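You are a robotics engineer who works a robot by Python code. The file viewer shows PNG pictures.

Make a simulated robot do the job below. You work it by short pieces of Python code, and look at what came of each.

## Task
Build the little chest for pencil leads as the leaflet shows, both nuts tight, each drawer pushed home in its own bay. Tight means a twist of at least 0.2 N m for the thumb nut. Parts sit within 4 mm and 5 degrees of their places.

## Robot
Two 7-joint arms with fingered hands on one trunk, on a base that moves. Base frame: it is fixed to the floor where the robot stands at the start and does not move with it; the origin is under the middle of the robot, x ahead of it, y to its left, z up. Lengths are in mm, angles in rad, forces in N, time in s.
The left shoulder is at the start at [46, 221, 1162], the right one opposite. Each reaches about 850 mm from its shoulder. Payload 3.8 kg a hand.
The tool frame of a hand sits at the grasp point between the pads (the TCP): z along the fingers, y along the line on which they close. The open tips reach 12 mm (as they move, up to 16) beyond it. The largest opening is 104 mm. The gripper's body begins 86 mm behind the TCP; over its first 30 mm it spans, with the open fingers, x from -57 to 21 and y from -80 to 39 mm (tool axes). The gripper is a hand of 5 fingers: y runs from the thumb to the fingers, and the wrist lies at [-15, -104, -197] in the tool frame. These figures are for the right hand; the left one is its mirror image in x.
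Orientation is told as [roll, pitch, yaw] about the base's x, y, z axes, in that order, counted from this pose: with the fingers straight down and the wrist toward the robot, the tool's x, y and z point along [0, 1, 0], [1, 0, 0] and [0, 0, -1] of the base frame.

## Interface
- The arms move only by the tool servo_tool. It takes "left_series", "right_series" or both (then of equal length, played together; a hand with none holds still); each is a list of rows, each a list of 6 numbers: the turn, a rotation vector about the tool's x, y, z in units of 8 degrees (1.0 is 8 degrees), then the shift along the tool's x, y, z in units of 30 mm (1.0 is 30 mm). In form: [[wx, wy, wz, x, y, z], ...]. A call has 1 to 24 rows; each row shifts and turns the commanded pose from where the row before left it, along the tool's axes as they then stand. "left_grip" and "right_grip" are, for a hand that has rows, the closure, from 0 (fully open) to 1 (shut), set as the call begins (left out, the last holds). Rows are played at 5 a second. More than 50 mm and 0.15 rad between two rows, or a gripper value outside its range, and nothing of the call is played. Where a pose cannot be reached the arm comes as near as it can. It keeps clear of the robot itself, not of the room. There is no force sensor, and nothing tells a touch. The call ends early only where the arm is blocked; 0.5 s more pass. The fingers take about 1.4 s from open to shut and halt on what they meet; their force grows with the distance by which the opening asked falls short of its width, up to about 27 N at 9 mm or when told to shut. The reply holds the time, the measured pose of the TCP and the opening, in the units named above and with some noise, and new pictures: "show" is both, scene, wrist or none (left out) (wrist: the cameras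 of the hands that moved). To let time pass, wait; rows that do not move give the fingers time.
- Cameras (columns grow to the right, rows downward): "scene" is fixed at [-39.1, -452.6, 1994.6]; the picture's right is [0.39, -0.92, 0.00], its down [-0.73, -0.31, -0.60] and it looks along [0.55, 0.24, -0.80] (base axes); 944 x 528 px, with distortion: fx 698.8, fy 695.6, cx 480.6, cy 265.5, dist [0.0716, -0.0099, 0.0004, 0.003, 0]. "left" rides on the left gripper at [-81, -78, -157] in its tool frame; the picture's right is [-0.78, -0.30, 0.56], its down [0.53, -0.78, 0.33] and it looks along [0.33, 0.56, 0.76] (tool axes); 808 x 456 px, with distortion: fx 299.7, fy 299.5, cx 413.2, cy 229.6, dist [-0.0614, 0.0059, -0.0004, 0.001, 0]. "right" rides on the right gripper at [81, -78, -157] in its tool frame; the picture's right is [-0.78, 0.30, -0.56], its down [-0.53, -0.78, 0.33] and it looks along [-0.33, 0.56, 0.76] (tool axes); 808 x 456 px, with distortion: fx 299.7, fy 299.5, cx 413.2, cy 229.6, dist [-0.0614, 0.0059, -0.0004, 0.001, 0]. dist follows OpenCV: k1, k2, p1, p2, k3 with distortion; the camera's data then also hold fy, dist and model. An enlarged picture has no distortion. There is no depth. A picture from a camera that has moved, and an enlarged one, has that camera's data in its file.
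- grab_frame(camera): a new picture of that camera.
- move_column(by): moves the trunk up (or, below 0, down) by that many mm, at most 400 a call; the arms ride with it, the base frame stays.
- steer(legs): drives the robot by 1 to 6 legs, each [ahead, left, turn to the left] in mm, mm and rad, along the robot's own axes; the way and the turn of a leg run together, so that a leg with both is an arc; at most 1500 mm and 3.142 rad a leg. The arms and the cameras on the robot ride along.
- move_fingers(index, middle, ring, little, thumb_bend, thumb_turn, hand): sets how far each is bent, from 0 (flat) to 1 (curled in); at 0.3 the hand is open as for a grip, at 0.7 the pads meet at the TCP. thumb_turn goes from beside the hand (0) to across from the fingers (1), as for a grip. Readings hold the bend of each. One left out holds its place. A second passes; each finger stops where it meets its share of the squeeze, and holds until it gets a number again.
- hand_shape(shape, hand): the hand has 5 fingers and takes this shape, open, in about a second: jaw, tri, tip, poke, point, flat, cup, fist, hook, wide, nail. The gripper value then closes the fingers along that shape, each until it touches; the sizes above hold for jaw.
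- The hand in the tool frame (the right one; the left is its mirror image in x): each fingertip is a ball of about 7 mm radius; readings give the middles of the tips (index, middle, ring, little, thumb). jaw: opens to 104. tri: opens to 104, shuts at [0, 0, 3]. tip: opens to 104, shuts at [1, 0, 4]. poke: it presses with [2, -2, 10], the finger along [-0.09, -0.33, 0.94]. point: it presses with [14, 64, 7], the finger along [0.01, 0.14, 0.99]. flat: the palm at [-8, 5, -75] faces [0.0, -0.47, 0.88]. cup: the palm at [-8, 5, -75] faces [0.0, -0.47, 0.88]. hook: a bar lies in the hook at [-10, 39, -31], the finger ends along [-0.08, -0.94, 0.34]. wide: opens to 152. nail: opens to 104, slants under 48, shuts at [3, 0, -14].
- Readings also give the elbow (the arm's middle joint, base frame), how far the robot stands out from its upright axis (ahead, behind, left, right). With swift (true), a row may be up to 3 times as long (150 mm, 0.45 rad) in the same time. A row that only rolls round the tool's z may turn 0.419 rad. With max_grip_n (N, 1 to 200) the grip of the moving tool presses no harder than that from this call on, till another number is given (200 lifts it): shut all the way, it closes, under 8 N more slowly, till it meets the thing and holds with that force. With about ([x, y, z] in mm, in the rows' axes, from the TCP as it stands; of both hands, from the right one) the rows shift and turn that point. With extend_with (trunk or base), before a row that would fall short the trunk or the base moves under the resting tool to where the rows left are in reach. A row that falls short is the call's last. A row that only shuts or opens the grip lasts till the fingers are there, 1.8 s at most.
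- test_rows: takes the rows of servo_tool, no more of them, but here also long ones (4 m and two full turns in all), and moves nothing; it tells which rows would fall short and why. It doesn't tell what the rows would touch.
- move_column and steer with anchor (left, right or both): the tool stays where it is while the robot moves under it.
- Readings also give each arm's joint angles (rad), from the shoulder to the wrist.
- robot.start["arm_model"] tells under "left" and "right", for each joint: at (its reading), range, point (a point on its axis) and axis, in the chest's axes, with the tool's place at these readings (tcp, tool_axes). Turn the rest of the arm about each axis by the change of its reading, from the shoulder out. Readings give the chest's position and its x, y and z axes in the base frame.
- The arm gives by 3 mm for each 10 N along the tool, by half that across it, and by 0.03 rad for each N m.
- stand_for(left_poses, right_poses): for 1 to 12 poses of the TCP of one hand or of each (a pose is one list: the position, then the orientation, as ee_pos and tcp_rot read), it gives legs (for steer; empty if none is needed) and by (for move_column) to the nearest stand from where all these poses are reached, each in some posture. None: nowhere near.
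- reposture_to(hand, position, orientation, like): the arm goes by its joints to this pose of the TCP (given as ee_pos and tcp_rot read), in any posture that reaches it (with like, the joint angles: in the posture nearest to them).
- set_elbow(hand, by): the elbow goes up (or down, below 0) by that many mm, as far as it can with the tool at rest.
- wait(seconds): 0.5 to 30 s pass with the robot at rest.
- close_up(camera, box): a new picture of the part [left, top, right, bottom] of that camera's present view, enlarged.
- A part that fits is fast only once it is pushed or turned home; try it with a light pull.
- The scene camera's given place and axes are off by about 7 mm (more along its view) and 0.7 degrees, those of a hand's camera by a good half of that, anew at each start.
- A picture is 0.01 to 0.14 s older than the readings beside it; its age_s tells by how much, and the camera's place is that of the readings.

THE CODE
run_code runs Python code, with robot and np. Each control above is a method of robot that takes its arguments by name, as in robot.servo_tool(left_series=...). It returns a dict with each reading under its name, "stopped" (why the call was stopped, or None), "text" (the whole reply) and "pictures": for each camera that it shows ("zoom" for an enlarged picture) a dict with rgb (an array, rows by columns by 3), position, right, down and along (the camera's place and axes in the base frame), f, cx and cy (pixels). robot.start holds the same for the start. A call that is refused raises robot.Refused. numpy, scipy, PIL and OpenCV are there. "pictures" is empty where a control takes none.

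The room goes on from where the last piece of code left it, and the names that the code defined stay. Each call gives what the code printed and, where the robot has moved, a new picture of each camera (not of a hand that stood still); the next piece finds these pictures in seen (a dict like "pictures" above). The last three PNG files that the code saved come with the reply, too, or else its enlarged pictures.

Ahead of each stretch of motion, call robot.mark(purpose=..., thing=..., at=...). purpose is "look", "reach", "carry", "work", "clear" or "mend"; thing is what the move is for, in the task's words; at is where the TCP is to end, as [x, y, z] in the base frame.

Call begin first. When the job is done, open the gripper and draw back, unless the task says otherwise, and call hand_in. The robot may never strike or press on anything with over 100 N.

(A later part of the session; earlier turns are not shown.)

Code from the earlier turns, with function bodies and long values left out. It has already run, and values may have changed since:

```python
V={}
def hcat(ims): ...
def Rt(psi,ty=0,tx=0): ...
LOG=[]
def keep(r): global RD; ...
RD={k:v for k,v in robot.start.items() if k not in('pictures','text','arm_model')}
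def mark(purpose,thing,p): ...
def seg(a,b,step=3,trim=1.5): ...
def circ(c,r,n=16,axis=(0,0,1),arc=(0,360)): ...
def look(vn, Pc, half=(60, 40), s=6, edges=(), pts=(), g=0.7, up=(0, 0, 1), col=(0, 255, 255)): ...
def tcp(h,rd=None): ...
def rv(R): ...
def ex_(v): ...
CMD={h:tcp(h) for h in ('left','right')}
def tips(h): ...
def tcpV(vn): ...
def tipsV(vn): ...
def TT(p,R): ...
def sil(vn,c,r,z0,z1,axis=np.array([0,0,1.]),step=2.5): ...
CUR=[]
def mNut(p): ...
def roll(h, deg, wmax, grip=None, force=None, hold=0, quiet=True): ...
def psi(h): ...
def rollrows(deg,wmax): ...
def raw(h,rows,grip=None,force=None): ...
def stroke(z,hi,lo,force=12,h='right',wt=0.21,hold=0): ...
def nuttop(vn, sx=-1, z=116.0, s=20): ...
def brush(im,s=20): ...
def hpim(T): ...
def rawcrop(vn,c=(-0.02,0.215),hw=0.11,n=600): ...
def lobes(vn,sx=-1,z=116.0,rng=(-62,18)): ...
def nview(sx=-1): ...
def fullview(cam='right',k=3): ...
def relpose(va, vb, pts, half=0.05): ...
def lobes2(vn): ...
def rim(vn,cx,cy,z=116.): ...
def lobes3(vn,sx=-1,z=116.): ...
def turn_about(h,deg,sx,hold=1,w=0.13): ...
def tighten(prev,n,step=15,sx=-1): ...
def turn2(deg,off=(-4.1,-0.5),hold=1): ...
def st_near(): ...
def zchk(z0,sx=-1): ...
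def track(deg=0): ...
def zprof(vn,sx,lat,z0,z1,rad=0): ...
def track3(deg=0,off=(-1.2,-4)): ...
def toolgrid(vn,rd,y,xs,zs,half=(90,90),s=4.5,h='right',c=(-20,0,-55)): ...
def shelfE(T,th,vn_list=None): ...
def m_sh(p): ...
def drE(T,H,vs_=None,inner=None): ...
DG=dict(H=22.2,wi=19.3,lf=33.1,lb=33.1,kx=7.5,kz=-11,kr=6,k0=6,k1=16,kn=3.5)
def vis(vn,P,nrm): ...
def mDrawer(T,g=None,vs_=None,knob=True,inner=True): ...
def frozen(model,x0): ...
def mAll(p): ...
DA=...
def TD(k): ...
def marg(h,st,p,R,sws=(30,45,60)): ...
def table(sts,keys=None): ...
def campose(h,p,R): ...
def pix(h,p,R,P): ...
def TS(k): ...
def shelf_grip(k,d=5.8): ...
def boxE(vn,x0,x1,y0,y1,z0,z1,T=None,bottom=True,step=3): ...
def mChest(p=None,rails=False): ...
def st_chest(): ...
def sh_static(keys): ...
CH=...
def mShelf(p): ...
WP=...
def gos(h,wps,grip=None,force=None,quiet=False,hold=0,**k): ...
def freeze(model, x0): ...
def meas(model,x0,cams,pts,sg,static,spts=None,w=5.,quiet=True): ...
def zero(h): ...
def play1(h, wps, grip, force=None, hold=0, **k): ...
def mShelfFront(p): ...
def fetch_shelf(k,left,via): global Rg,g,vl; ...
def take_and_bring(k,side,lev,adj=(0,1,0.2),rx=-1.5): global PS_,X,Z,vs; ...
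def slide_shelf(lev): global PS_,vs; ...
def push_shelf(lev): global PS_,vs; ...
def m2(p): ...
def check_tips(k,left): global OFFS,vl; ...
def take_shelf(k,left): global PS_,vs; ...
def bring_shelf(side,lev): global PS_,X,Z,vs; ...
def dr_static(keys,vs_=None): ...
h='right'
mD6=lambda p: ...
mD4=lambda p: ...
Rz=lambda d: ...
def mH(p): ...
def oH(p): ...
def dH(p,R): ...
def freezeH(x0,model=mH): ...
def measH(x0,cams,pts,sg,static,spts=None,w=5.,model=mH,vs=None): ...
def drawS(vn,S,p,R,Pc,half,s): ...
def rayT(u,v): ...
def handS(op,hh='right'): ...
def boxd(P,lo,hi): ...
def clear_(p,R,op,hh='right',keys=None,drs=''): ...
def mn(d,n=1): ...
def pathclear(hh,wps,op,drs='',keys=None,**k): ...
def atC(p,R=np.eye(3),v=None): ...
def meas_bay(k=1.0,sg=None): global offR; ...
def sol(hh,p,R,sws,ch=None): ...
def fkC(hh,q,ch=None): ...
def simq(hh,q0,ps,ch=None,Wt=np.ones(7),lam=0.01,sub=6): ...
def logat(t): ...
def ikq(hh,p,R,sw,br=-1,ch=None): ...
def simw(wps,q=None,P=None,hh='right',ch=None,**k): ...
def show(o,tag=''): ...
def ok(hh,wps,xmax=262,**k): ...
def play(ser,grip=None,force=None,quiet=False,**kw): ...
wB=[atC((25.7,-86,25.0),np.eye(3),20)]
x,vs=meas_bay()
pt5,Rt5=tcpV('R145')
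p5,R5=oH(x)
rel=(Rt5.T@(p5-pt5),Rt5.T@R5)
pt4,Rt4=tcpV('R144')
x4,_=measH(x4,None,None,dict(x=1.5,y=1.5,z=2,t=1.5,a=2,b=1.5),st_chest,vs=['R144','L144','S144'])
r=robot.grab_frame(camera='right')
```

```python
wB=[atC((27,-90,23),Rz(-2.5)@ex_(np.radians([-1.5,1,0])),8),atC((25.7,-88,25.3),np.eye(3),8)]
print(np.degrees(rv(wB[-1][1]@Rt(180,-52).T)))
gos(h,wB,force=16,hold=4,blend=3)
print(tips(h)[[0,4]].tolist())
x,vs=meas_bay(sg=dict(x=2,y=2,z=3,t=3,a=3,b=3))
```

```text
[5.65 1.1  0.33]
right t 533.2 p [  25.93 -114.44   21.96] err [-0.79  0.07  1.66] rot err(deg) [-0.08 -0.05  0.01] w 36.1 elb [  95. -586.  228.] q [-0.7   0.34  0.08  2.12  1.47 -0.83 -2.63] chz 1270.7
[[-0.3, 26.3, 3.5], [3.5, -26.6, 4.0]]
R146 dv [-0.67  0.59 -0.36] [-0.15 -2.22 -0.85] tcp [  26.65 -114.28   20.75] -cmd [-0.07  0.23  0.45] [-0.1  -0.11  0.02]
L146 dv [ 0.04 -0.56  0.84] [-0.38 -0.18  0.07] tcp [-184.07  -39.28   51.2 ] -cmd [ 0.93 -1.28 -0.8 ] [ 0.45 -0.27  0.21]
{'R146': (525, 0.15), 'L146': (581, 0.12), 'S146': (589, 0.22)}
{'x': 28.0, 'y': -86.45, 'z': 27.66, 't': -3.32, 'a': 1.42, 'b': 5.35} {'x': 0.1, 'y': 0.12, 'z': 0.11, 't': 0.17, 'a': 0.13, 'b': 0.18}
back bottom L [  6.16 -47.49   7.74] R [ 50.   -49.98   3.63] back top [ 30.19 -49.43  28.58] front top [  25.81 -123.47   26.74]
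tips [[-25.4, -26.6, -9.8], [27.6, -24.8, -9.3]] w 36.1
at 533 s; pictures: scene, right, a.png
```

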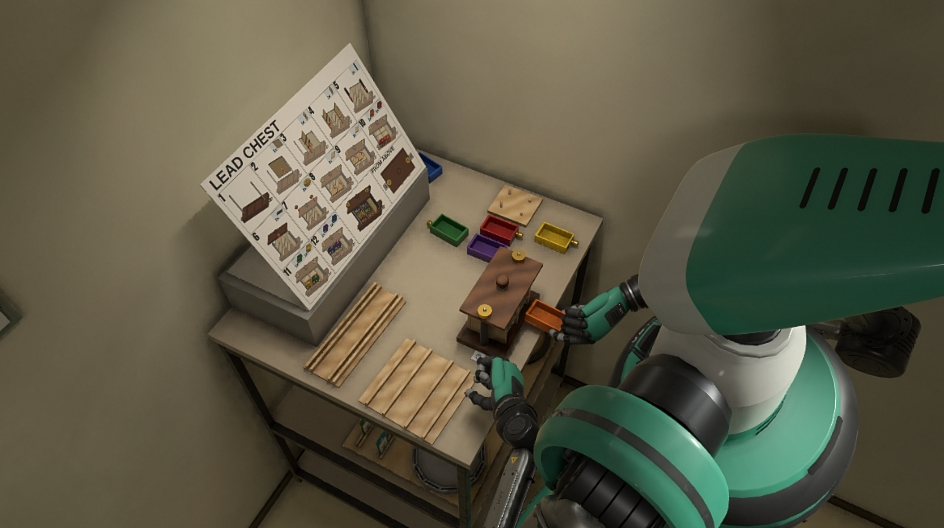

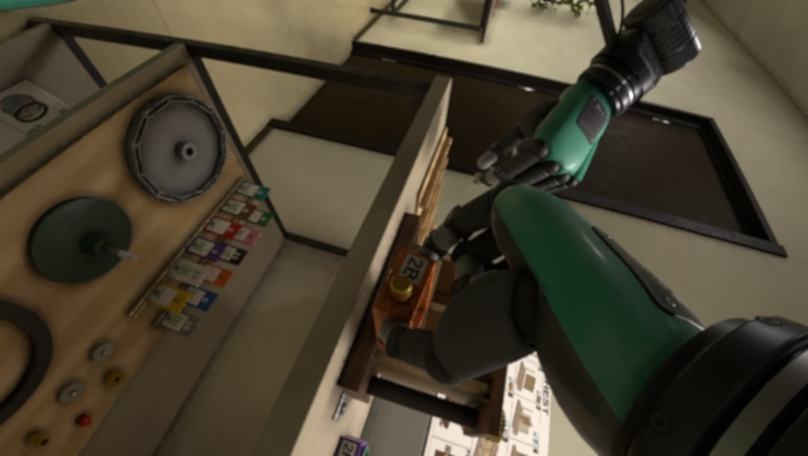

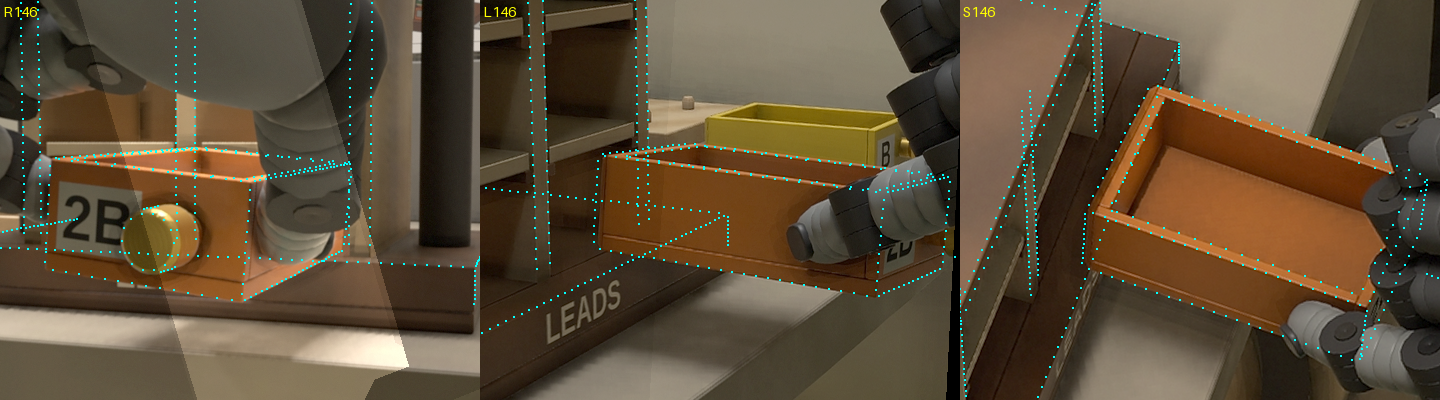

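```python
r=keep(robot.wait(seconds=0.6)); print(r['t'],np.array(r['right_fingertips'])[[0,4]].tolist(),r['right_gripper_width'],r['right_bend'])
x,vs=meas_bay(sg=dict(x=2,y=2,z=3,t=3,a=3,b=3))
```

```text
533.8 [[0.5, 25.3, 3.7], [1.0, -28.4, 3.1]] 35.7 [0.55, 1.0, 1.0, 1.0, 0.56, 1.0]
R147 dv [-0.67  0.61 -0.39] [-0.02 -2.02 -0.69] tcp [  26.66 -114.36   20.76] -cmd [-0.06  0.16  0.46] [-0.1  -0.08  0.02]
L147 dv [ 0.05 -0.61  0.86] [-0.44 -0.22  0.23] tcp [-184.08  -39.32   51.21] -cmd [ 0.92 -1.32 -0.79] [ 0.45 -0.27  0.22]
{'R147': (531, 0.14), 'L147': (577, 0.1), 'S147': (599, 0.22)}
{'x': 26.79, 'y': -85.8, 'z': 29.24, 't': -0.84, 'a': 2.85, 'b': 2.5} {'x': 0.1, 'y': 0.11, 'z': 0.1, 't': 0.16, 'a': 0.13, 'b': 0.18}
back bottom L [  4.36 -47.29   9.1 ] R [ 48.41 -47.89   7.17] back top [ 27.37 -48.75  31.08] front top [  26.21 -122.85   27.4 ]
tips [[-24.7, -26.6, -10.2], [29.0, -26.2, -8.9]] w 35.7
at 534 s; pictures: scene, a.png
```

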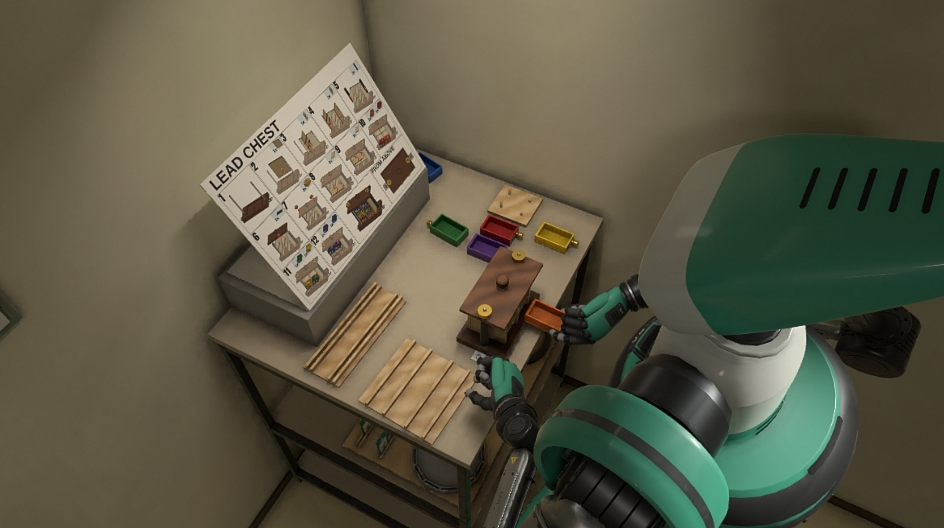

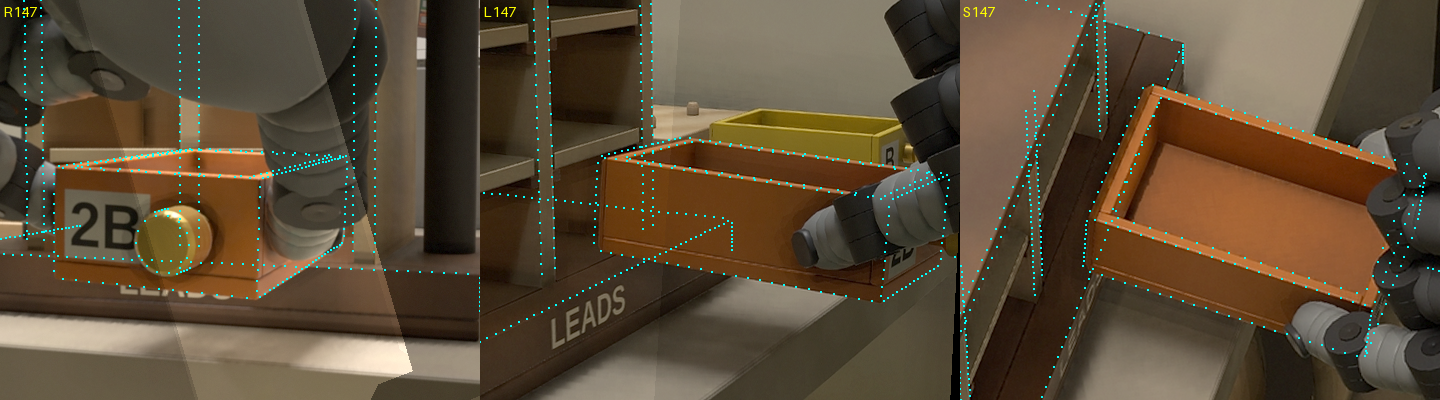

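```python
wB=[atC((25.7,-81,25.2),np.eye(3),8)]
print(np.degrees(rv(wB[-1][1]@Rt(180,-52).T)))
gos(h,wB,hold=3)
print(tips(h)[[0,4]].tolist())
x,vs=meas_bay(sg=dict(x=1.5,y=1.5,z=2,t=2,a=2,b=2))
```

```text
[ 2.77 -1.32  1.27]
right t 535.0 p [  26.08 -108.42   18.66] err [-0.3   1.68  0.96] rot err(deg) [ 0.07  0.15 -0.2 ] w 35.8 elb [ 105. -580.  226.] q [-0.67  0.37  0.05  2.13  1.36 -0.83 -2.51] chz 1270.7
[[0.5, 25.3, 3.7], [1.0, -28.4, 3.1]]
R148 dv [ 0.17 -1.65  0.14] [ 0.24 -0.74 -1.11] tcp [  26.48 -109.41   17.87] -cmd [0.11 0.68 0.16] [ 0.01  0.07 -0.18]
L148 dv [ 0.04 -0.6   0.82] [-0.37 -0.31  0.23] tcp [-184.08  -39.31   51.19] -cmd [ 0.92 -1.31 -0.81] [ 0.46 -0.28  0.22]
{'R148': (502, 0.14), 'L148': (579, 0.1), 'S148': (585, 0.22)}
{'x': 26.04, 'y': -80.72, 'z': 24.9, 't': -0.29, 'a': -0.0, 'b': 0.27} {'x': 0.1, 'y': 0.12, 'z': 0.1, 't': 0.18, 'a': 0.13, 'b': 0.2}
back bottom L [  4.07 -43.51   2.  ] R [ 48.17 -43.73   1.8 ] back top [ 26.23 -43.62  24.9 ] front top [  25.85 -117.82   24.9 ]
tips [[-24.7, -26.5, -10.2], [29.0, -26.1, -8.8]] w 35.8
at 535 s; pictures: scene, right, a.png
```

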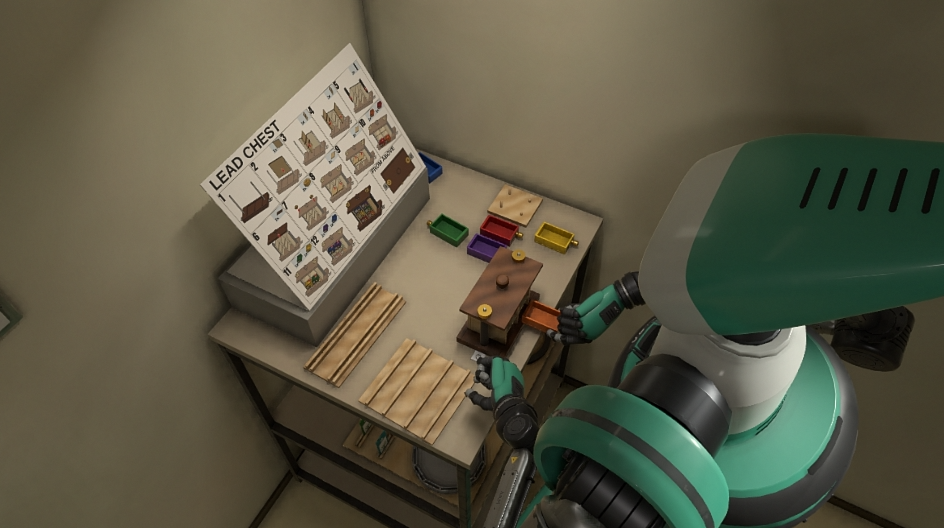

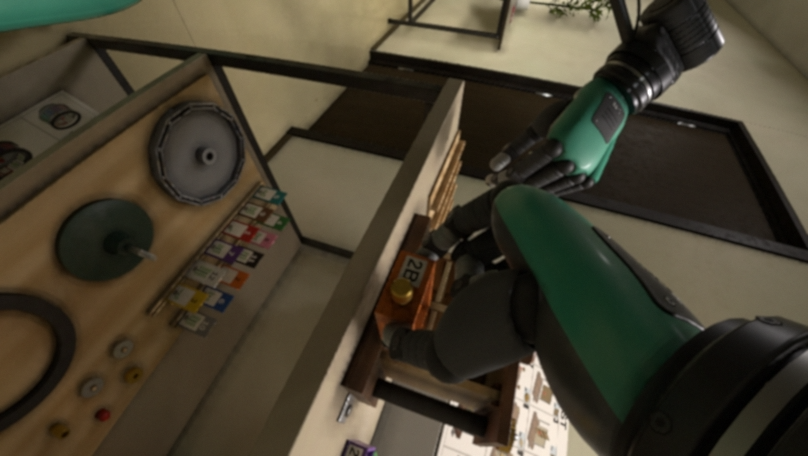

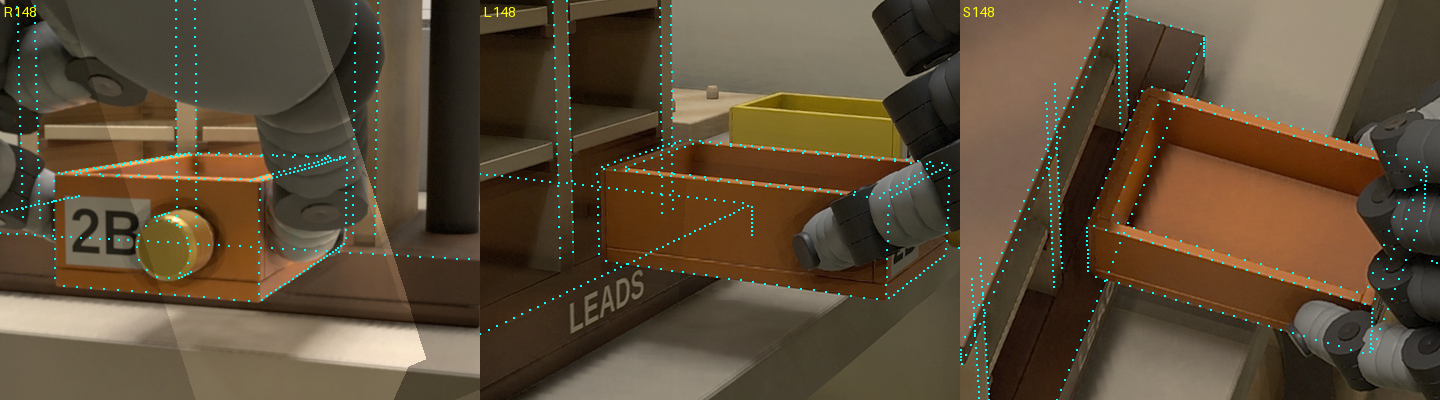

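```python
wB=[atC((25.65,-77,23.9),np.eye(3),4),atC((25.65,-66,23.8),np.eye(3),5)]
mark('carry','orange drawer',atC((25.7,-21,23.5))[0])
gos(h,wB,hold=1,blend=2)
x,vs=meas_bay(sg=dict(x=1.5,y=3,z=2,t=2,a=2,b=2))
```

```text
right t 536.1 p [ 24.51 -99.51  16.66] err [-1.66 -4.13  0.06] rot err(deg) [ 0.02  0.25 -0.03] w 36.8 elb [ 107. -569.  221.] q [-0.62  0.38  0.03  2.11  1.34 -0.84 -2.48] chz 1271.0
R149 dv [-0.89 -1.58 -0.81] [-0.06 -1.41 -0.73] tcp [ 25.95 -99.93  16.82] -cmd [-0.22 -4.55  0.22] [0.03 0.08 0.  ]
L149 dv [ 0.04 -0.76 -0.13] [-0.04  1.16 -1.51] tcp [-184.27  -40.23   51.39] -cmd [ 0.73 -2.23 -0.61] [ 0.48 -0.32  0.18]
{'R149': (487, 0.16), 'L149': (578, 0.16), 'S149': (575, 0.22)}
{'x': 24.32, 'y': -71.81, 'z': 24.64, 't': 0.78, 'a': 2.01, 'b': -1.39} {'x': 0.1, 'y': 0.11, 'z': 0.1, 't': 0.18, 'a': 0.13, 'b': 0.2}
back bottom L [  2.3  -34.21   2.43] R [ 46.39 -33.63   3.5 ] back top [ 23.8  -34.74  25.94] front top [  24.84 -108.88   23.34]
tips [[-24.5, -25.8, -8.9], [28.9, -26.0, -8.8]] w 36.8
at 536 s; pictures: scene, right, a.png
```

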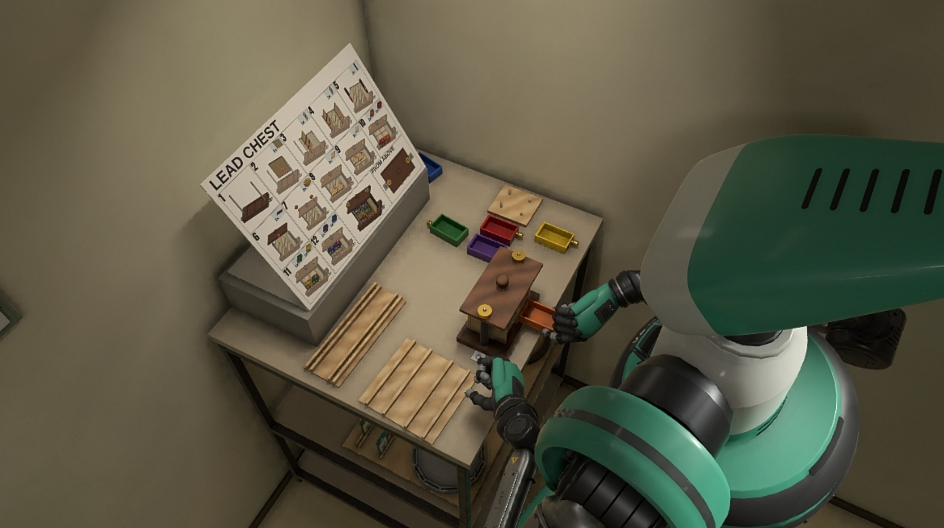

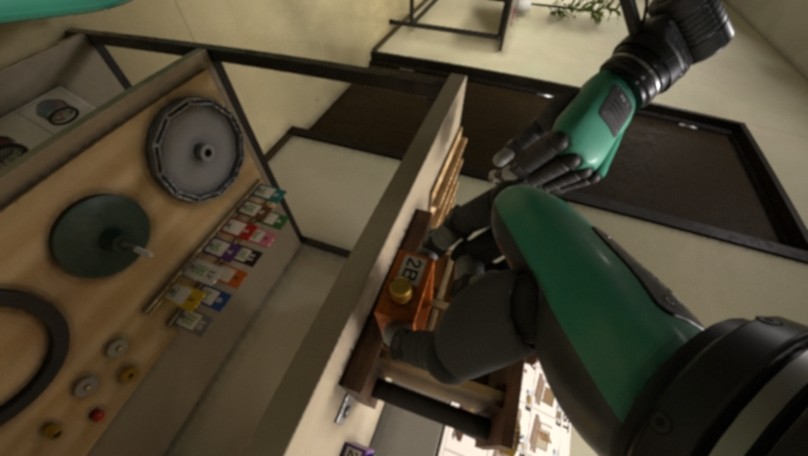

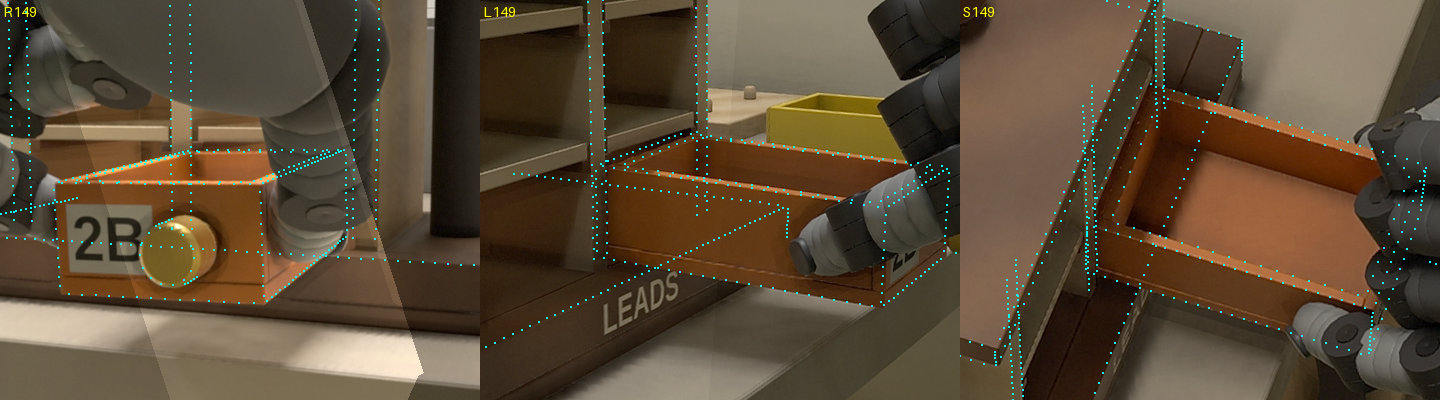

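```python
c=CMD[h][0]+[0.3,-11,-0.3]
mark('mend','orange drawer',c)
gos(h,[(c,CMD[h][1],8)],hold=2)
print(tips(h)[[0,4]].tolist())
offR=tcp(h)[0]-CMD[h][0]+[0.5,-0.8,-0.6]
x,vs=meas_bay(sg=dict(x=1.5,y=2,z=2,t=2,a=2,b=2))
hcat([look(vs[1],(10,-37,30),(35,42),9,edges=st_chest()),look(vs[2],(10,-40,25),(45,42),9,edges=st_chest())]).save('/tmp/b.png')
print(CH)
```

```text
right t 537.0 p [  25.13 -105.18   18.96] err [-1.33  1.2   2.66] rot err(deg) [ 0.14  0.14 -0.09] w 36.7 elb [ 105. -572.  226.] q [-0.65  0.38  0.04  2.12  1.36 -0.83 -2.5 ] chz 1271.1
[[-0.1, 25.6, 3.5], [0.5, -27.8, 2.7]]
R150 dv [-1.92 -0.18 -0.88] [-0.18 -1.54 -0.23] tcp [  26.14 -105.94   17.29] -cmd [-0.33  0.43  0.98] [ 0.17  0.11 -0.18]
L150 dv [-0.16 -0.04 -0.27] [-0.41  0.49  0.08] tcp [-184.39  -39.52   51.54] -cmd [ 0.61 -1.52 -0.46] [ 0.4  -0.21  0.21]
{'R150': (494, 0.14), 'L150': (566, 0.12), 'S150': (579, 0.22)}
{'x': 25.04, 'y': -77.48, 'z': 24.76, 't': 0.32, 'a': 0.35, 'b': -1.24} {'x': 0.1, 'y': 0.11, 'z': 0.1, 't': 0.18, 'a': 0.13, 'b': 0.19}
back bottom L [  3.28 -40.36   1.52] R [ 47.37 -40.12   2.47] back top [ 24.83 -40.38  24.99] front top [  25.25 -114.58   24.53]
tips [[-24.9, -26.0, -9.3], [28.5, -26.1, -9.1]] w 36.7
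{'lx': -0.07, 'mx': -0.18, 'rx': -0.33, 'ly': 0.21, 'my': -0.04, 'ry': 0.2, 'll': -0.04, 'ml': 0.03, 'rl': -0.01, 'r1': 28.1, 'r2': 60.11, 'rt': 2.89, 'rw': 3.22, 'ry0': -35.16, 'b2': -11.0}
at 537 s; pictures: scene, right, a.png, b.png
```

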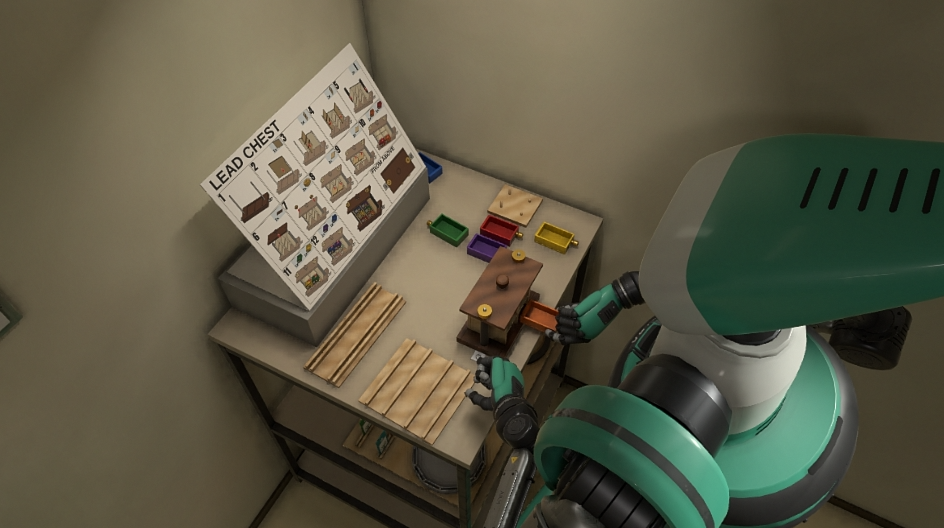

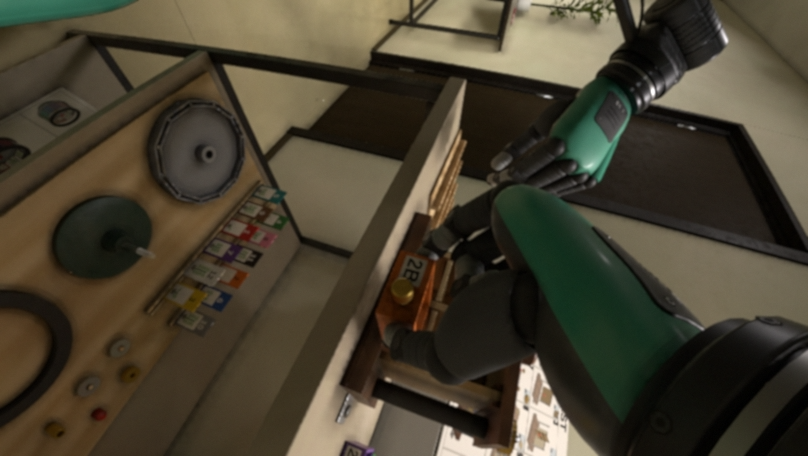

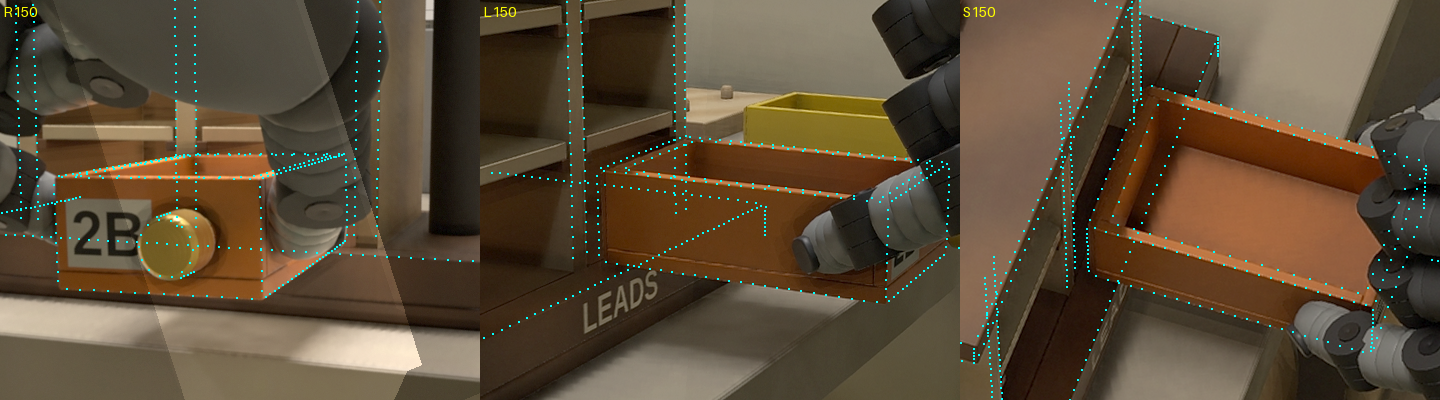

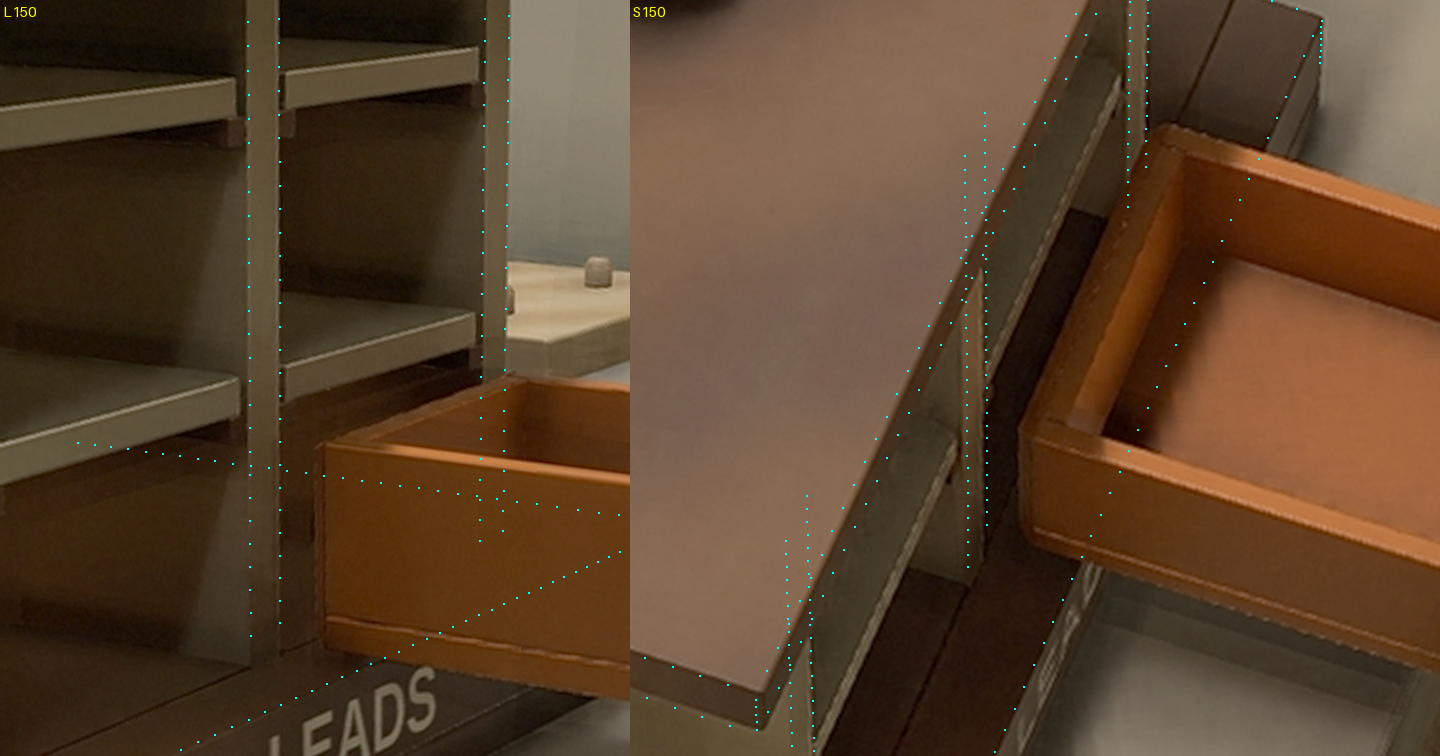

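```python
offR=offR*[1,1,0]+[0,0,0.4]
Rp=ex_(np.radians([-1.0,0,0]))
wB=[atC((25.8,-76.5,23.1),Rp,3),atC((25.8,-66,23.1),Rp,4)]
mark('carry','orange drawer',atC((25.7,-21,23.5))[0])
gos(h,wB,hold=1,blend=1)
x,vs=meas_bay(sg=dict(x=1.5,y=3,z=2,t=2,a=2,b=2))
```

```text
right t 538.1 p [ 26.   -95.28  17.46] err [-0.91 -0.22  1.52] rot err(deg) [ 0.26 -0.04  0.1 ] w 36.6 elb [ 108. -566.  219.] q [-0.6   0.39  0.03  2.1   1.35 -0.85 -2.45] chz 1271.1
R151 dv [-1.   -1.24 -0.09] [ 0.15 -1.15 -0.32] tcp [ 27.22 -96.61  16.23] -cmd [ 0.31 -1.55  0.28] [ 0.44 -0.07  0.18]
L151 dv [-0.3  -0.12 -0.07] [-0.65  0.59 -0.22] tcp [-184.37  -39.56   51.55] -cmd [ 0.63 -1.56 -0.45] [ 0.37 -0.2   0.19]
{'R151': (512, 0.14), 'L151': (590, 0.13), 'S151': (577, 0.22)}
{'x': 26.14, 'y': -68.42, 'z': 23.71, 't': 0.63, 'a': 0.26, 'b': -0.27} {'x': 0.1, 'y': 0.11, 'z': 0.1, 't': 0.17, 'a': 0.13, 'b': 0.18}
back bottom L [  3.79 -31.46   0.77] R [ 47.89 -30.97   0.98] back top [ 25.73 -31.32  23.88] front top [  26.55 -105.52   23.54]
tips [[-24.9, -25.7, -9.4], [28.2, -25.7, -9.2]] w 36.6
at 538 s; pictures: scene, right, a.png
```

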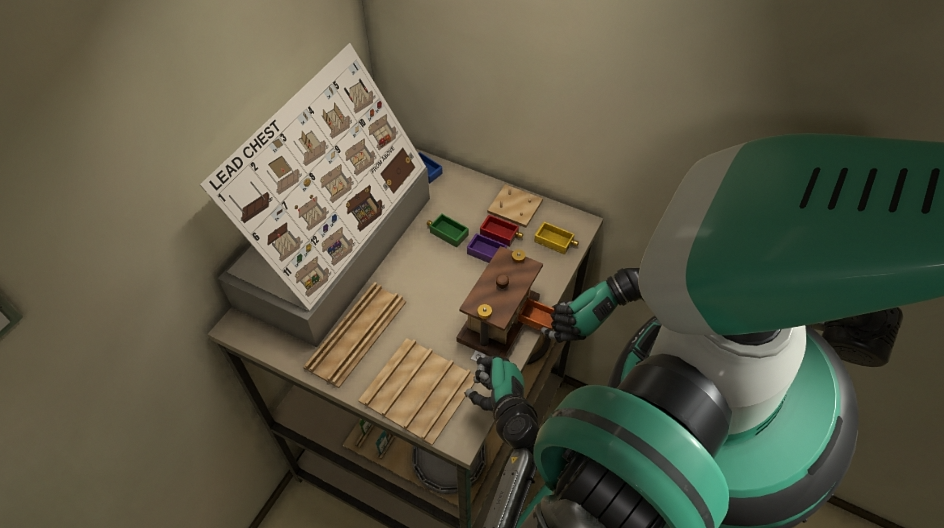

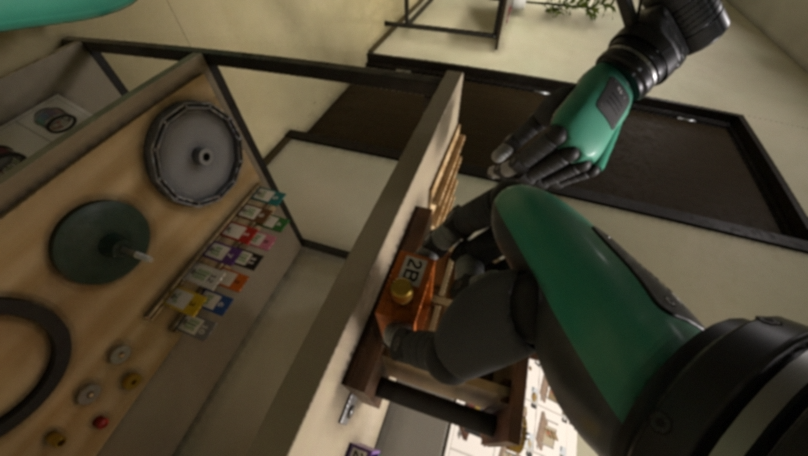

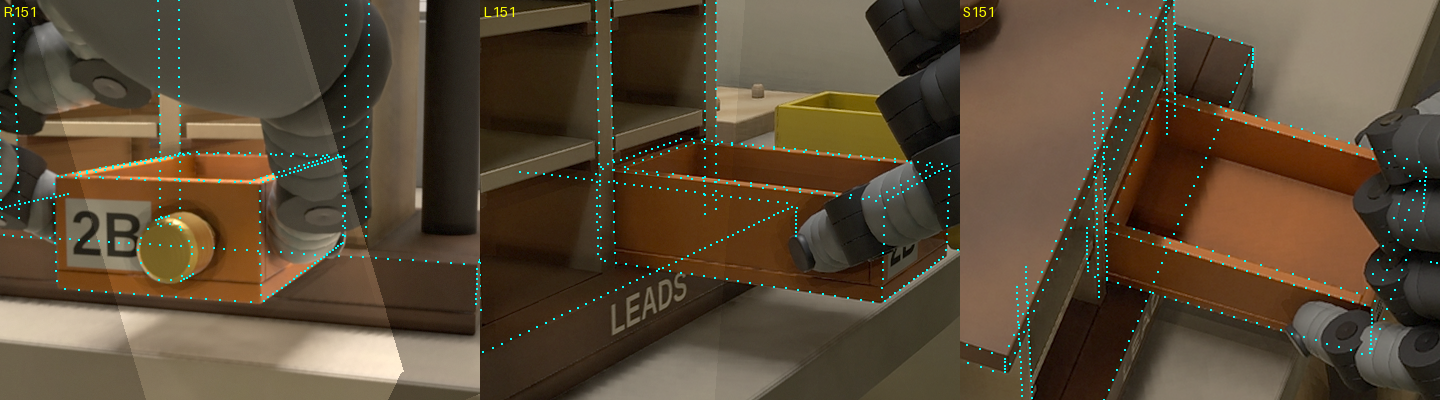

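```python
wB=[atC((25.75,-56,23.6),np.eye(3),6)]
gos(h,wB)
e=tcp(h)[0]-CMD[h][0]
if e[1]>-3:
    wB=[atC((25.7,-22.5,23.6),np.eye(3),12)]
    print(mn(clear_(wB[0][0]+offR,wB[0][1],38),3))
    gos(h,wB,hold=1)
x,vs=meas_bay(sg=dict(x=1,y=3,z=1,t=1,a=1,b=1))
```

```text
right t 539.2 p [ 25.55 -82.58  17.36] err [-0.62  0.11  1.41] rot err(deg) [ 0.06  0.08 -0.01] w 36.6 elb [ 110. -554.  211.] q [-0.56  0.38  0.01  2.08  1.32 -0.85 -2.4 ] chz 1271.1
body 5 base 5 lid 11
right t 540.1 p [ 25.18 -49.42  15.96] err [-0.94 -0.23  0.01] rot err(deg) [ 0.06  0.08 -0.01] w 36.9 elb [ 112. -522.  194.] q [-0.43  0.38 -0.04  2.01  1.28 -0.86 -2.34] chz 1271.1
R152 dv [ 0.12 -1.53 -0.31] [ 0.32 -1.61 -0.69] tcp [ 26.67 -50.82  16.81] -cmd [ 0.55 -1.63  0.86] [ 0.02 -0.   -0.08]
L152 dv [-0.34  0.07 -0.12] [-0.11  0.91 -1.05] tcp [-184.29  -39.32   51.54] -cmd [ 0.71 -1.32 -0.46] [ 0.4  -0.17  0.13]
{'R152': (511, 0.15), 'L152': (547, 0.14), 'S152': (518, 0.26)}
{'x': 25.72, 'y': -21.75, 'z': 24.29, 't': 0.02, 'a': -0.02, 'b': 0.09} {'x': 0.15, 'y': 0.13, 'z': 0.1, 't': 0.22, 'a': 0.15, 'b': 0.23}
back bottom L [ 3.62 15.33  1.31] R [47.72 15.35  1.24] back top [25.71 15.35 24.28] front top [ 25.73 -58.85  24.3 ]
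tips [[-23.7, -25.6, -9.9], [28.9, -26.0, -9.9]] w 36.9
at 540 s; pictures: scene, right, a.png
```

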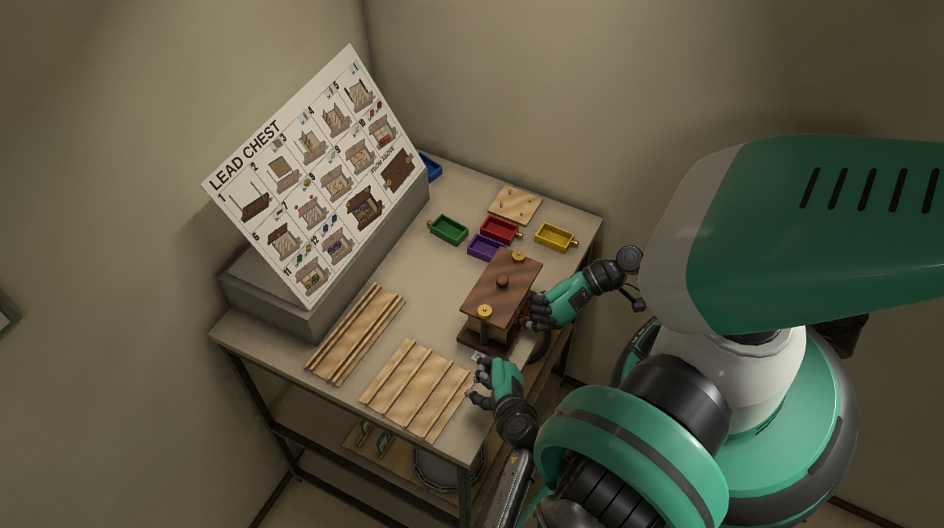

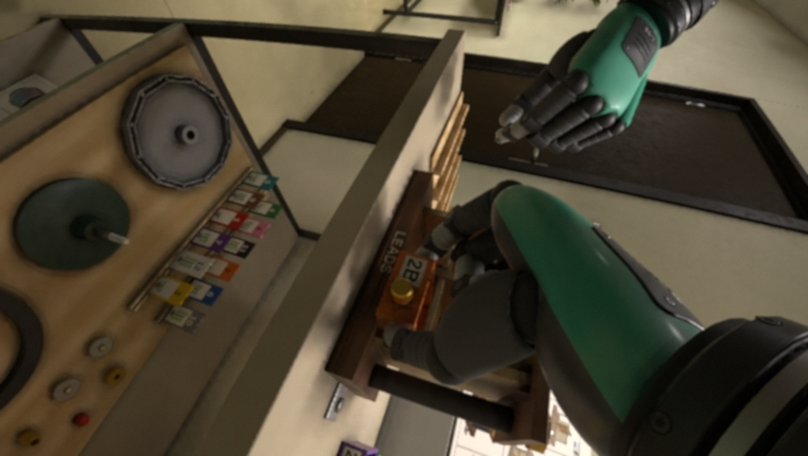

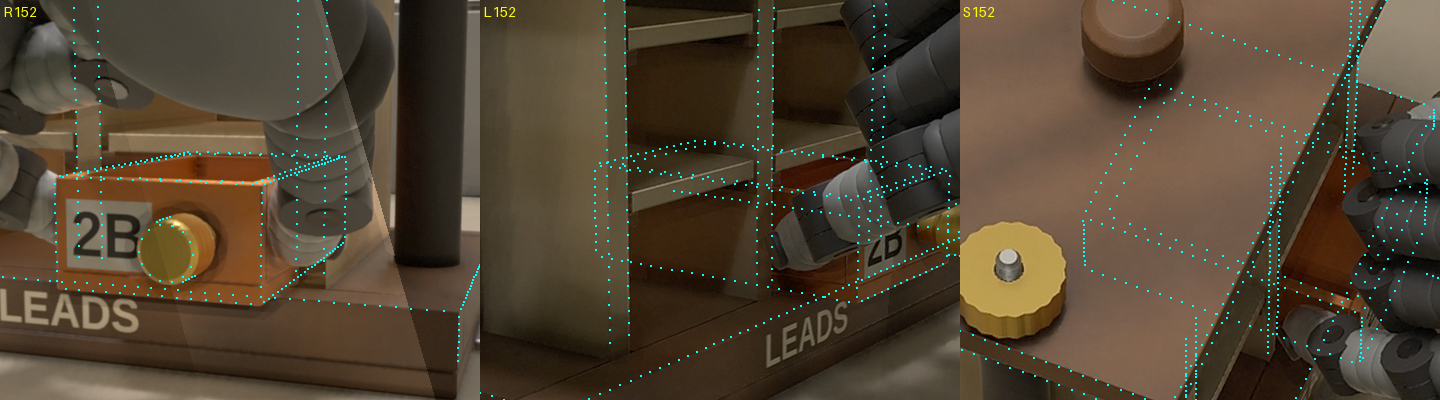

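```python
FZ={0:0.,1:32.1,2:64.2}
def tipat(P,R,i=0,v=None):
    c=np.array(P,float)-R@tips(h)[i]-offR
    return (c,R) if v is None else (c,R,v)
def to_knob(xb,row,yc,R):
    kx,kz,ky=xb+9,FZ[row]+11.9,yc-52.2
    P0=CMD[h][0]+offR+CMD[h][1]@tips(h)[0]
    return [tipat((P0[0],ky+6,kz+2),R),tipat((kx-18,ky-12,kz+1),R),tipat((kx,ky-10.5,kz),R,v=14)]
mark('clear','orange drawer',CMD[h][0]+[40,-36,0])
raw(h,[[0]*6],1-51/104); print(tips(h)[[0,4]].tolist(),RD['right_gripper_width'])
RK=Rt(180,-55)
wK=to_knob(25.7,0,-21.75,RK); DA.update(Ox=25.7,Oy=-21.75,Ot=0)
print(pathclear(h,wK,51))
gos(h,wK,blend=10,v=25,hold=1)
def look_tip(xb,row,yc):
    global offR
    x0=dict(x=xb,y=yc,z=FZ[row]+23.1,t=0,a=0,b=0); p=np.array([xb,yc,FZ[row]+23.])
    x,vs=measH(x0,['right','left'],list(WP)+[p+[-30,-75,-25],p+[50,-75,5]],dict(x=0.7,y=2.5,z=0.7,t=0.7,a=0.7,b=0.3),st_chest,model=mFront)
    vh=[v for v in vs if v[0]==h[0].upper()][0]; offR=tcpV(vh)[0]-CMD[h][0]; p,R=oH(x); tp=tipsV(vh)[0]
    print('knob end',TT(p,R)(9,-52.2,-11.3),'front Y',TT(p,R)(0,-37.1,-11)[1].round(2),'index',tp)
    hcat([look(v,p+[0,-40,-10],(50,40),6,edges=mFront(x)+st_chest(),pts=[tp]) for v in vs]).save('/tmp/a.png'); return x,vs
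def mFront(p):
    # only the front face and the knob
    q,R=oH(p); Tq=TT(q,R); E=[]; w,l,H=22.05,37.1,23.02; ey=R[:,1]
    for vn in CUR:
        if not vis(vn,Tq(0,-l),-ey): continue
        e=[seg(Tq(-w,-l,0),Tq(w,-l,0),2,1.5),seg(Tq(-w,-l,-H),Tq(w,-l,-H),2,1.5),seg(Tq(-w,-l,0),Tq(-w,-l,-H),2,1.5),seg(Tq(w,-l,0),Tq(w,-l,-H),2,1.5)]
        E+=[(x_,[vn]) for x_ in e]; g=DG; c=Tq(g['kx'],-l,g['kz']); E+=sil(vn,c,g['kr'],g['k0']+1,g['k1']-1.2,-ey,1.2)+[(circ(c-ey*g['k1'],g['kr']-0.7,14,ey),[vn])]
    return E
x,vs=look_tip(25.7,0,-21.75)
```

```text
[[0.6, 32.3, 4.0], [0.3, -32.9, 3.9]] 50.9
4 rows; base 11 body 18 table 20 lid 22
right t 542.8 p [ 65.82 -85.99  15.56] err [-0.64 -0.15  1.81] rot err(deg) [0.12 0.4  0.17] w 50.9 elb [ 120. -556.  217.] q [-0.57  0.41  0.11  2.02  1.48 -0.88 -2.54] chz 1271.0
R153 dv [-0.4   0.12 -0.42] [-0.14 -0.75 -0.58] tcp [ 66.19 -86.28  13.99] -cmd [-0.27 -0.44  0.23] [0.21 0.22 0.17]
L153 dv [-0.34 -0.03 -0.21] [-0.44  0.67 -0.45] tcp [-184.39  -39.38   51.42] -cmd [ 0.61 -1.38 -0.58] [ 0.38 -0.19  0.17]
{'R153': (382, 0.19), 'L153': (517, 0.13)}
{'x': 25.4, 'y': -20.85, 'z': 22.96, 't': -0.64, 'a': -0.64, 'b': 0.05} {'x': 0.31, 'y': 0.21, 'z': 0.32, 't': 0.36, 'a': 0.44, 'b': 0.25}
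knob end [ 33.81 -73.27  12.24] front Y -58.07 index [ 33.79 -83.27  11.46]
at 543 s; pictures: scene, right, a.png
```

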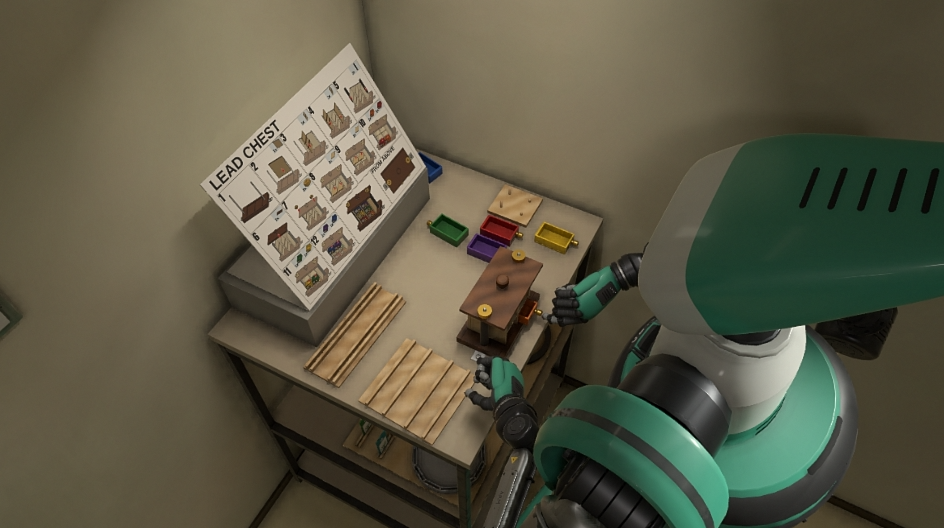

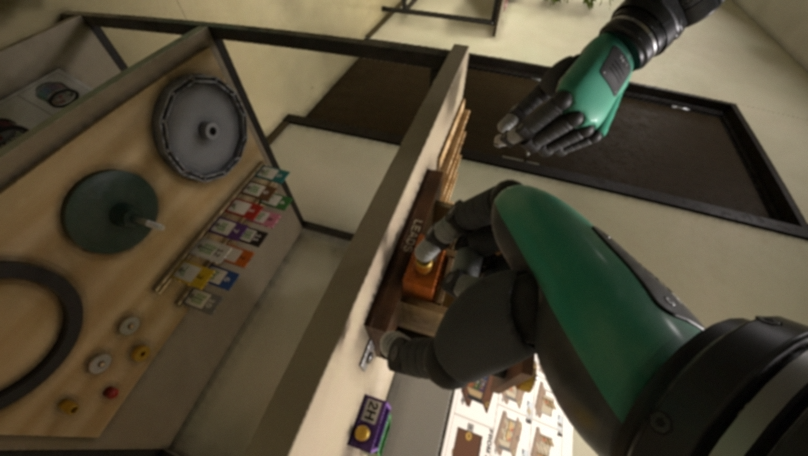

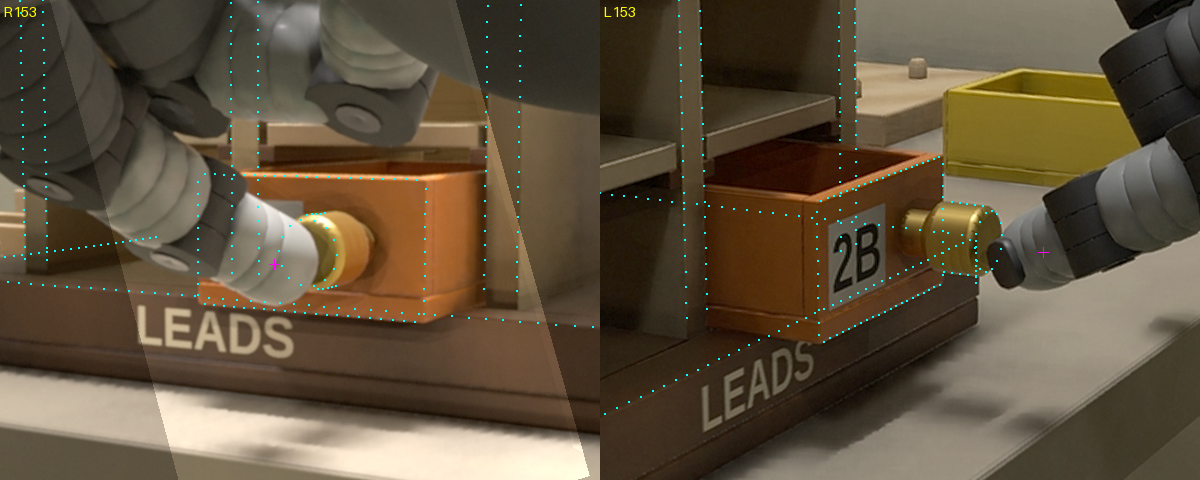

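```python
c=CMD[h][0]+[0,25.5,0.5]
mark('work','orange drawer',c)
gos(h,[(c-[0,6,0],RK,9),(c,RK,4)],hold=2,blend=2)
print(tips(h)[[0,4]].tolist())
x,vs=look_tip(25.7,0,0)
```

```text
right t 544.3 p [ 64.66 -62.41  14.46] err [-1.8  -2.08  0.21] rot err(deg) [0.   0.17 0.51] w 50.9 elb [ 129. -530.  203.] q [-0.48  0.42  0.07  1.97  1.45 -0.89 -2.49] chz 1271.4
[[0.5, 31.9, 3.8], [0.3, -32.9, 3.9]]
R154 dv [-0.22 -0.27 -0.02] [ 0.14 -0.18 -0.62] tcp [ 66.08 -62.87  14.72] -cmd [-0.38 -2.54  0.47] [0.02 0.23 0.5 ]
L154 dv [-0.33 -0.23  0.08] [-0.64  0.96 -0.13] tcp [-184.46  -40.24   51.89] -cmd [ 0.54 -2.24 -0.11] [ 0.41 -0.18  0.19]
{'R154': (416, 0.18), 'L154': (528, 0.1)}
{'x': 25.28, 'y': 0.63, 'z': 23.94, 't': 0.1, 'a': -0.14, 'b': 0.1} {'x': 0.33, 'y': 0.21, 'z': 0.34, 't': 0.37, 'a': 0.46, 'b': 0.26}
knob end [ 34.35 -51.58  12.75] front Y -36.5 index [ 34.09 -60.24  12.3 ]
at 544 s; pictures: scene, right, a.png
```

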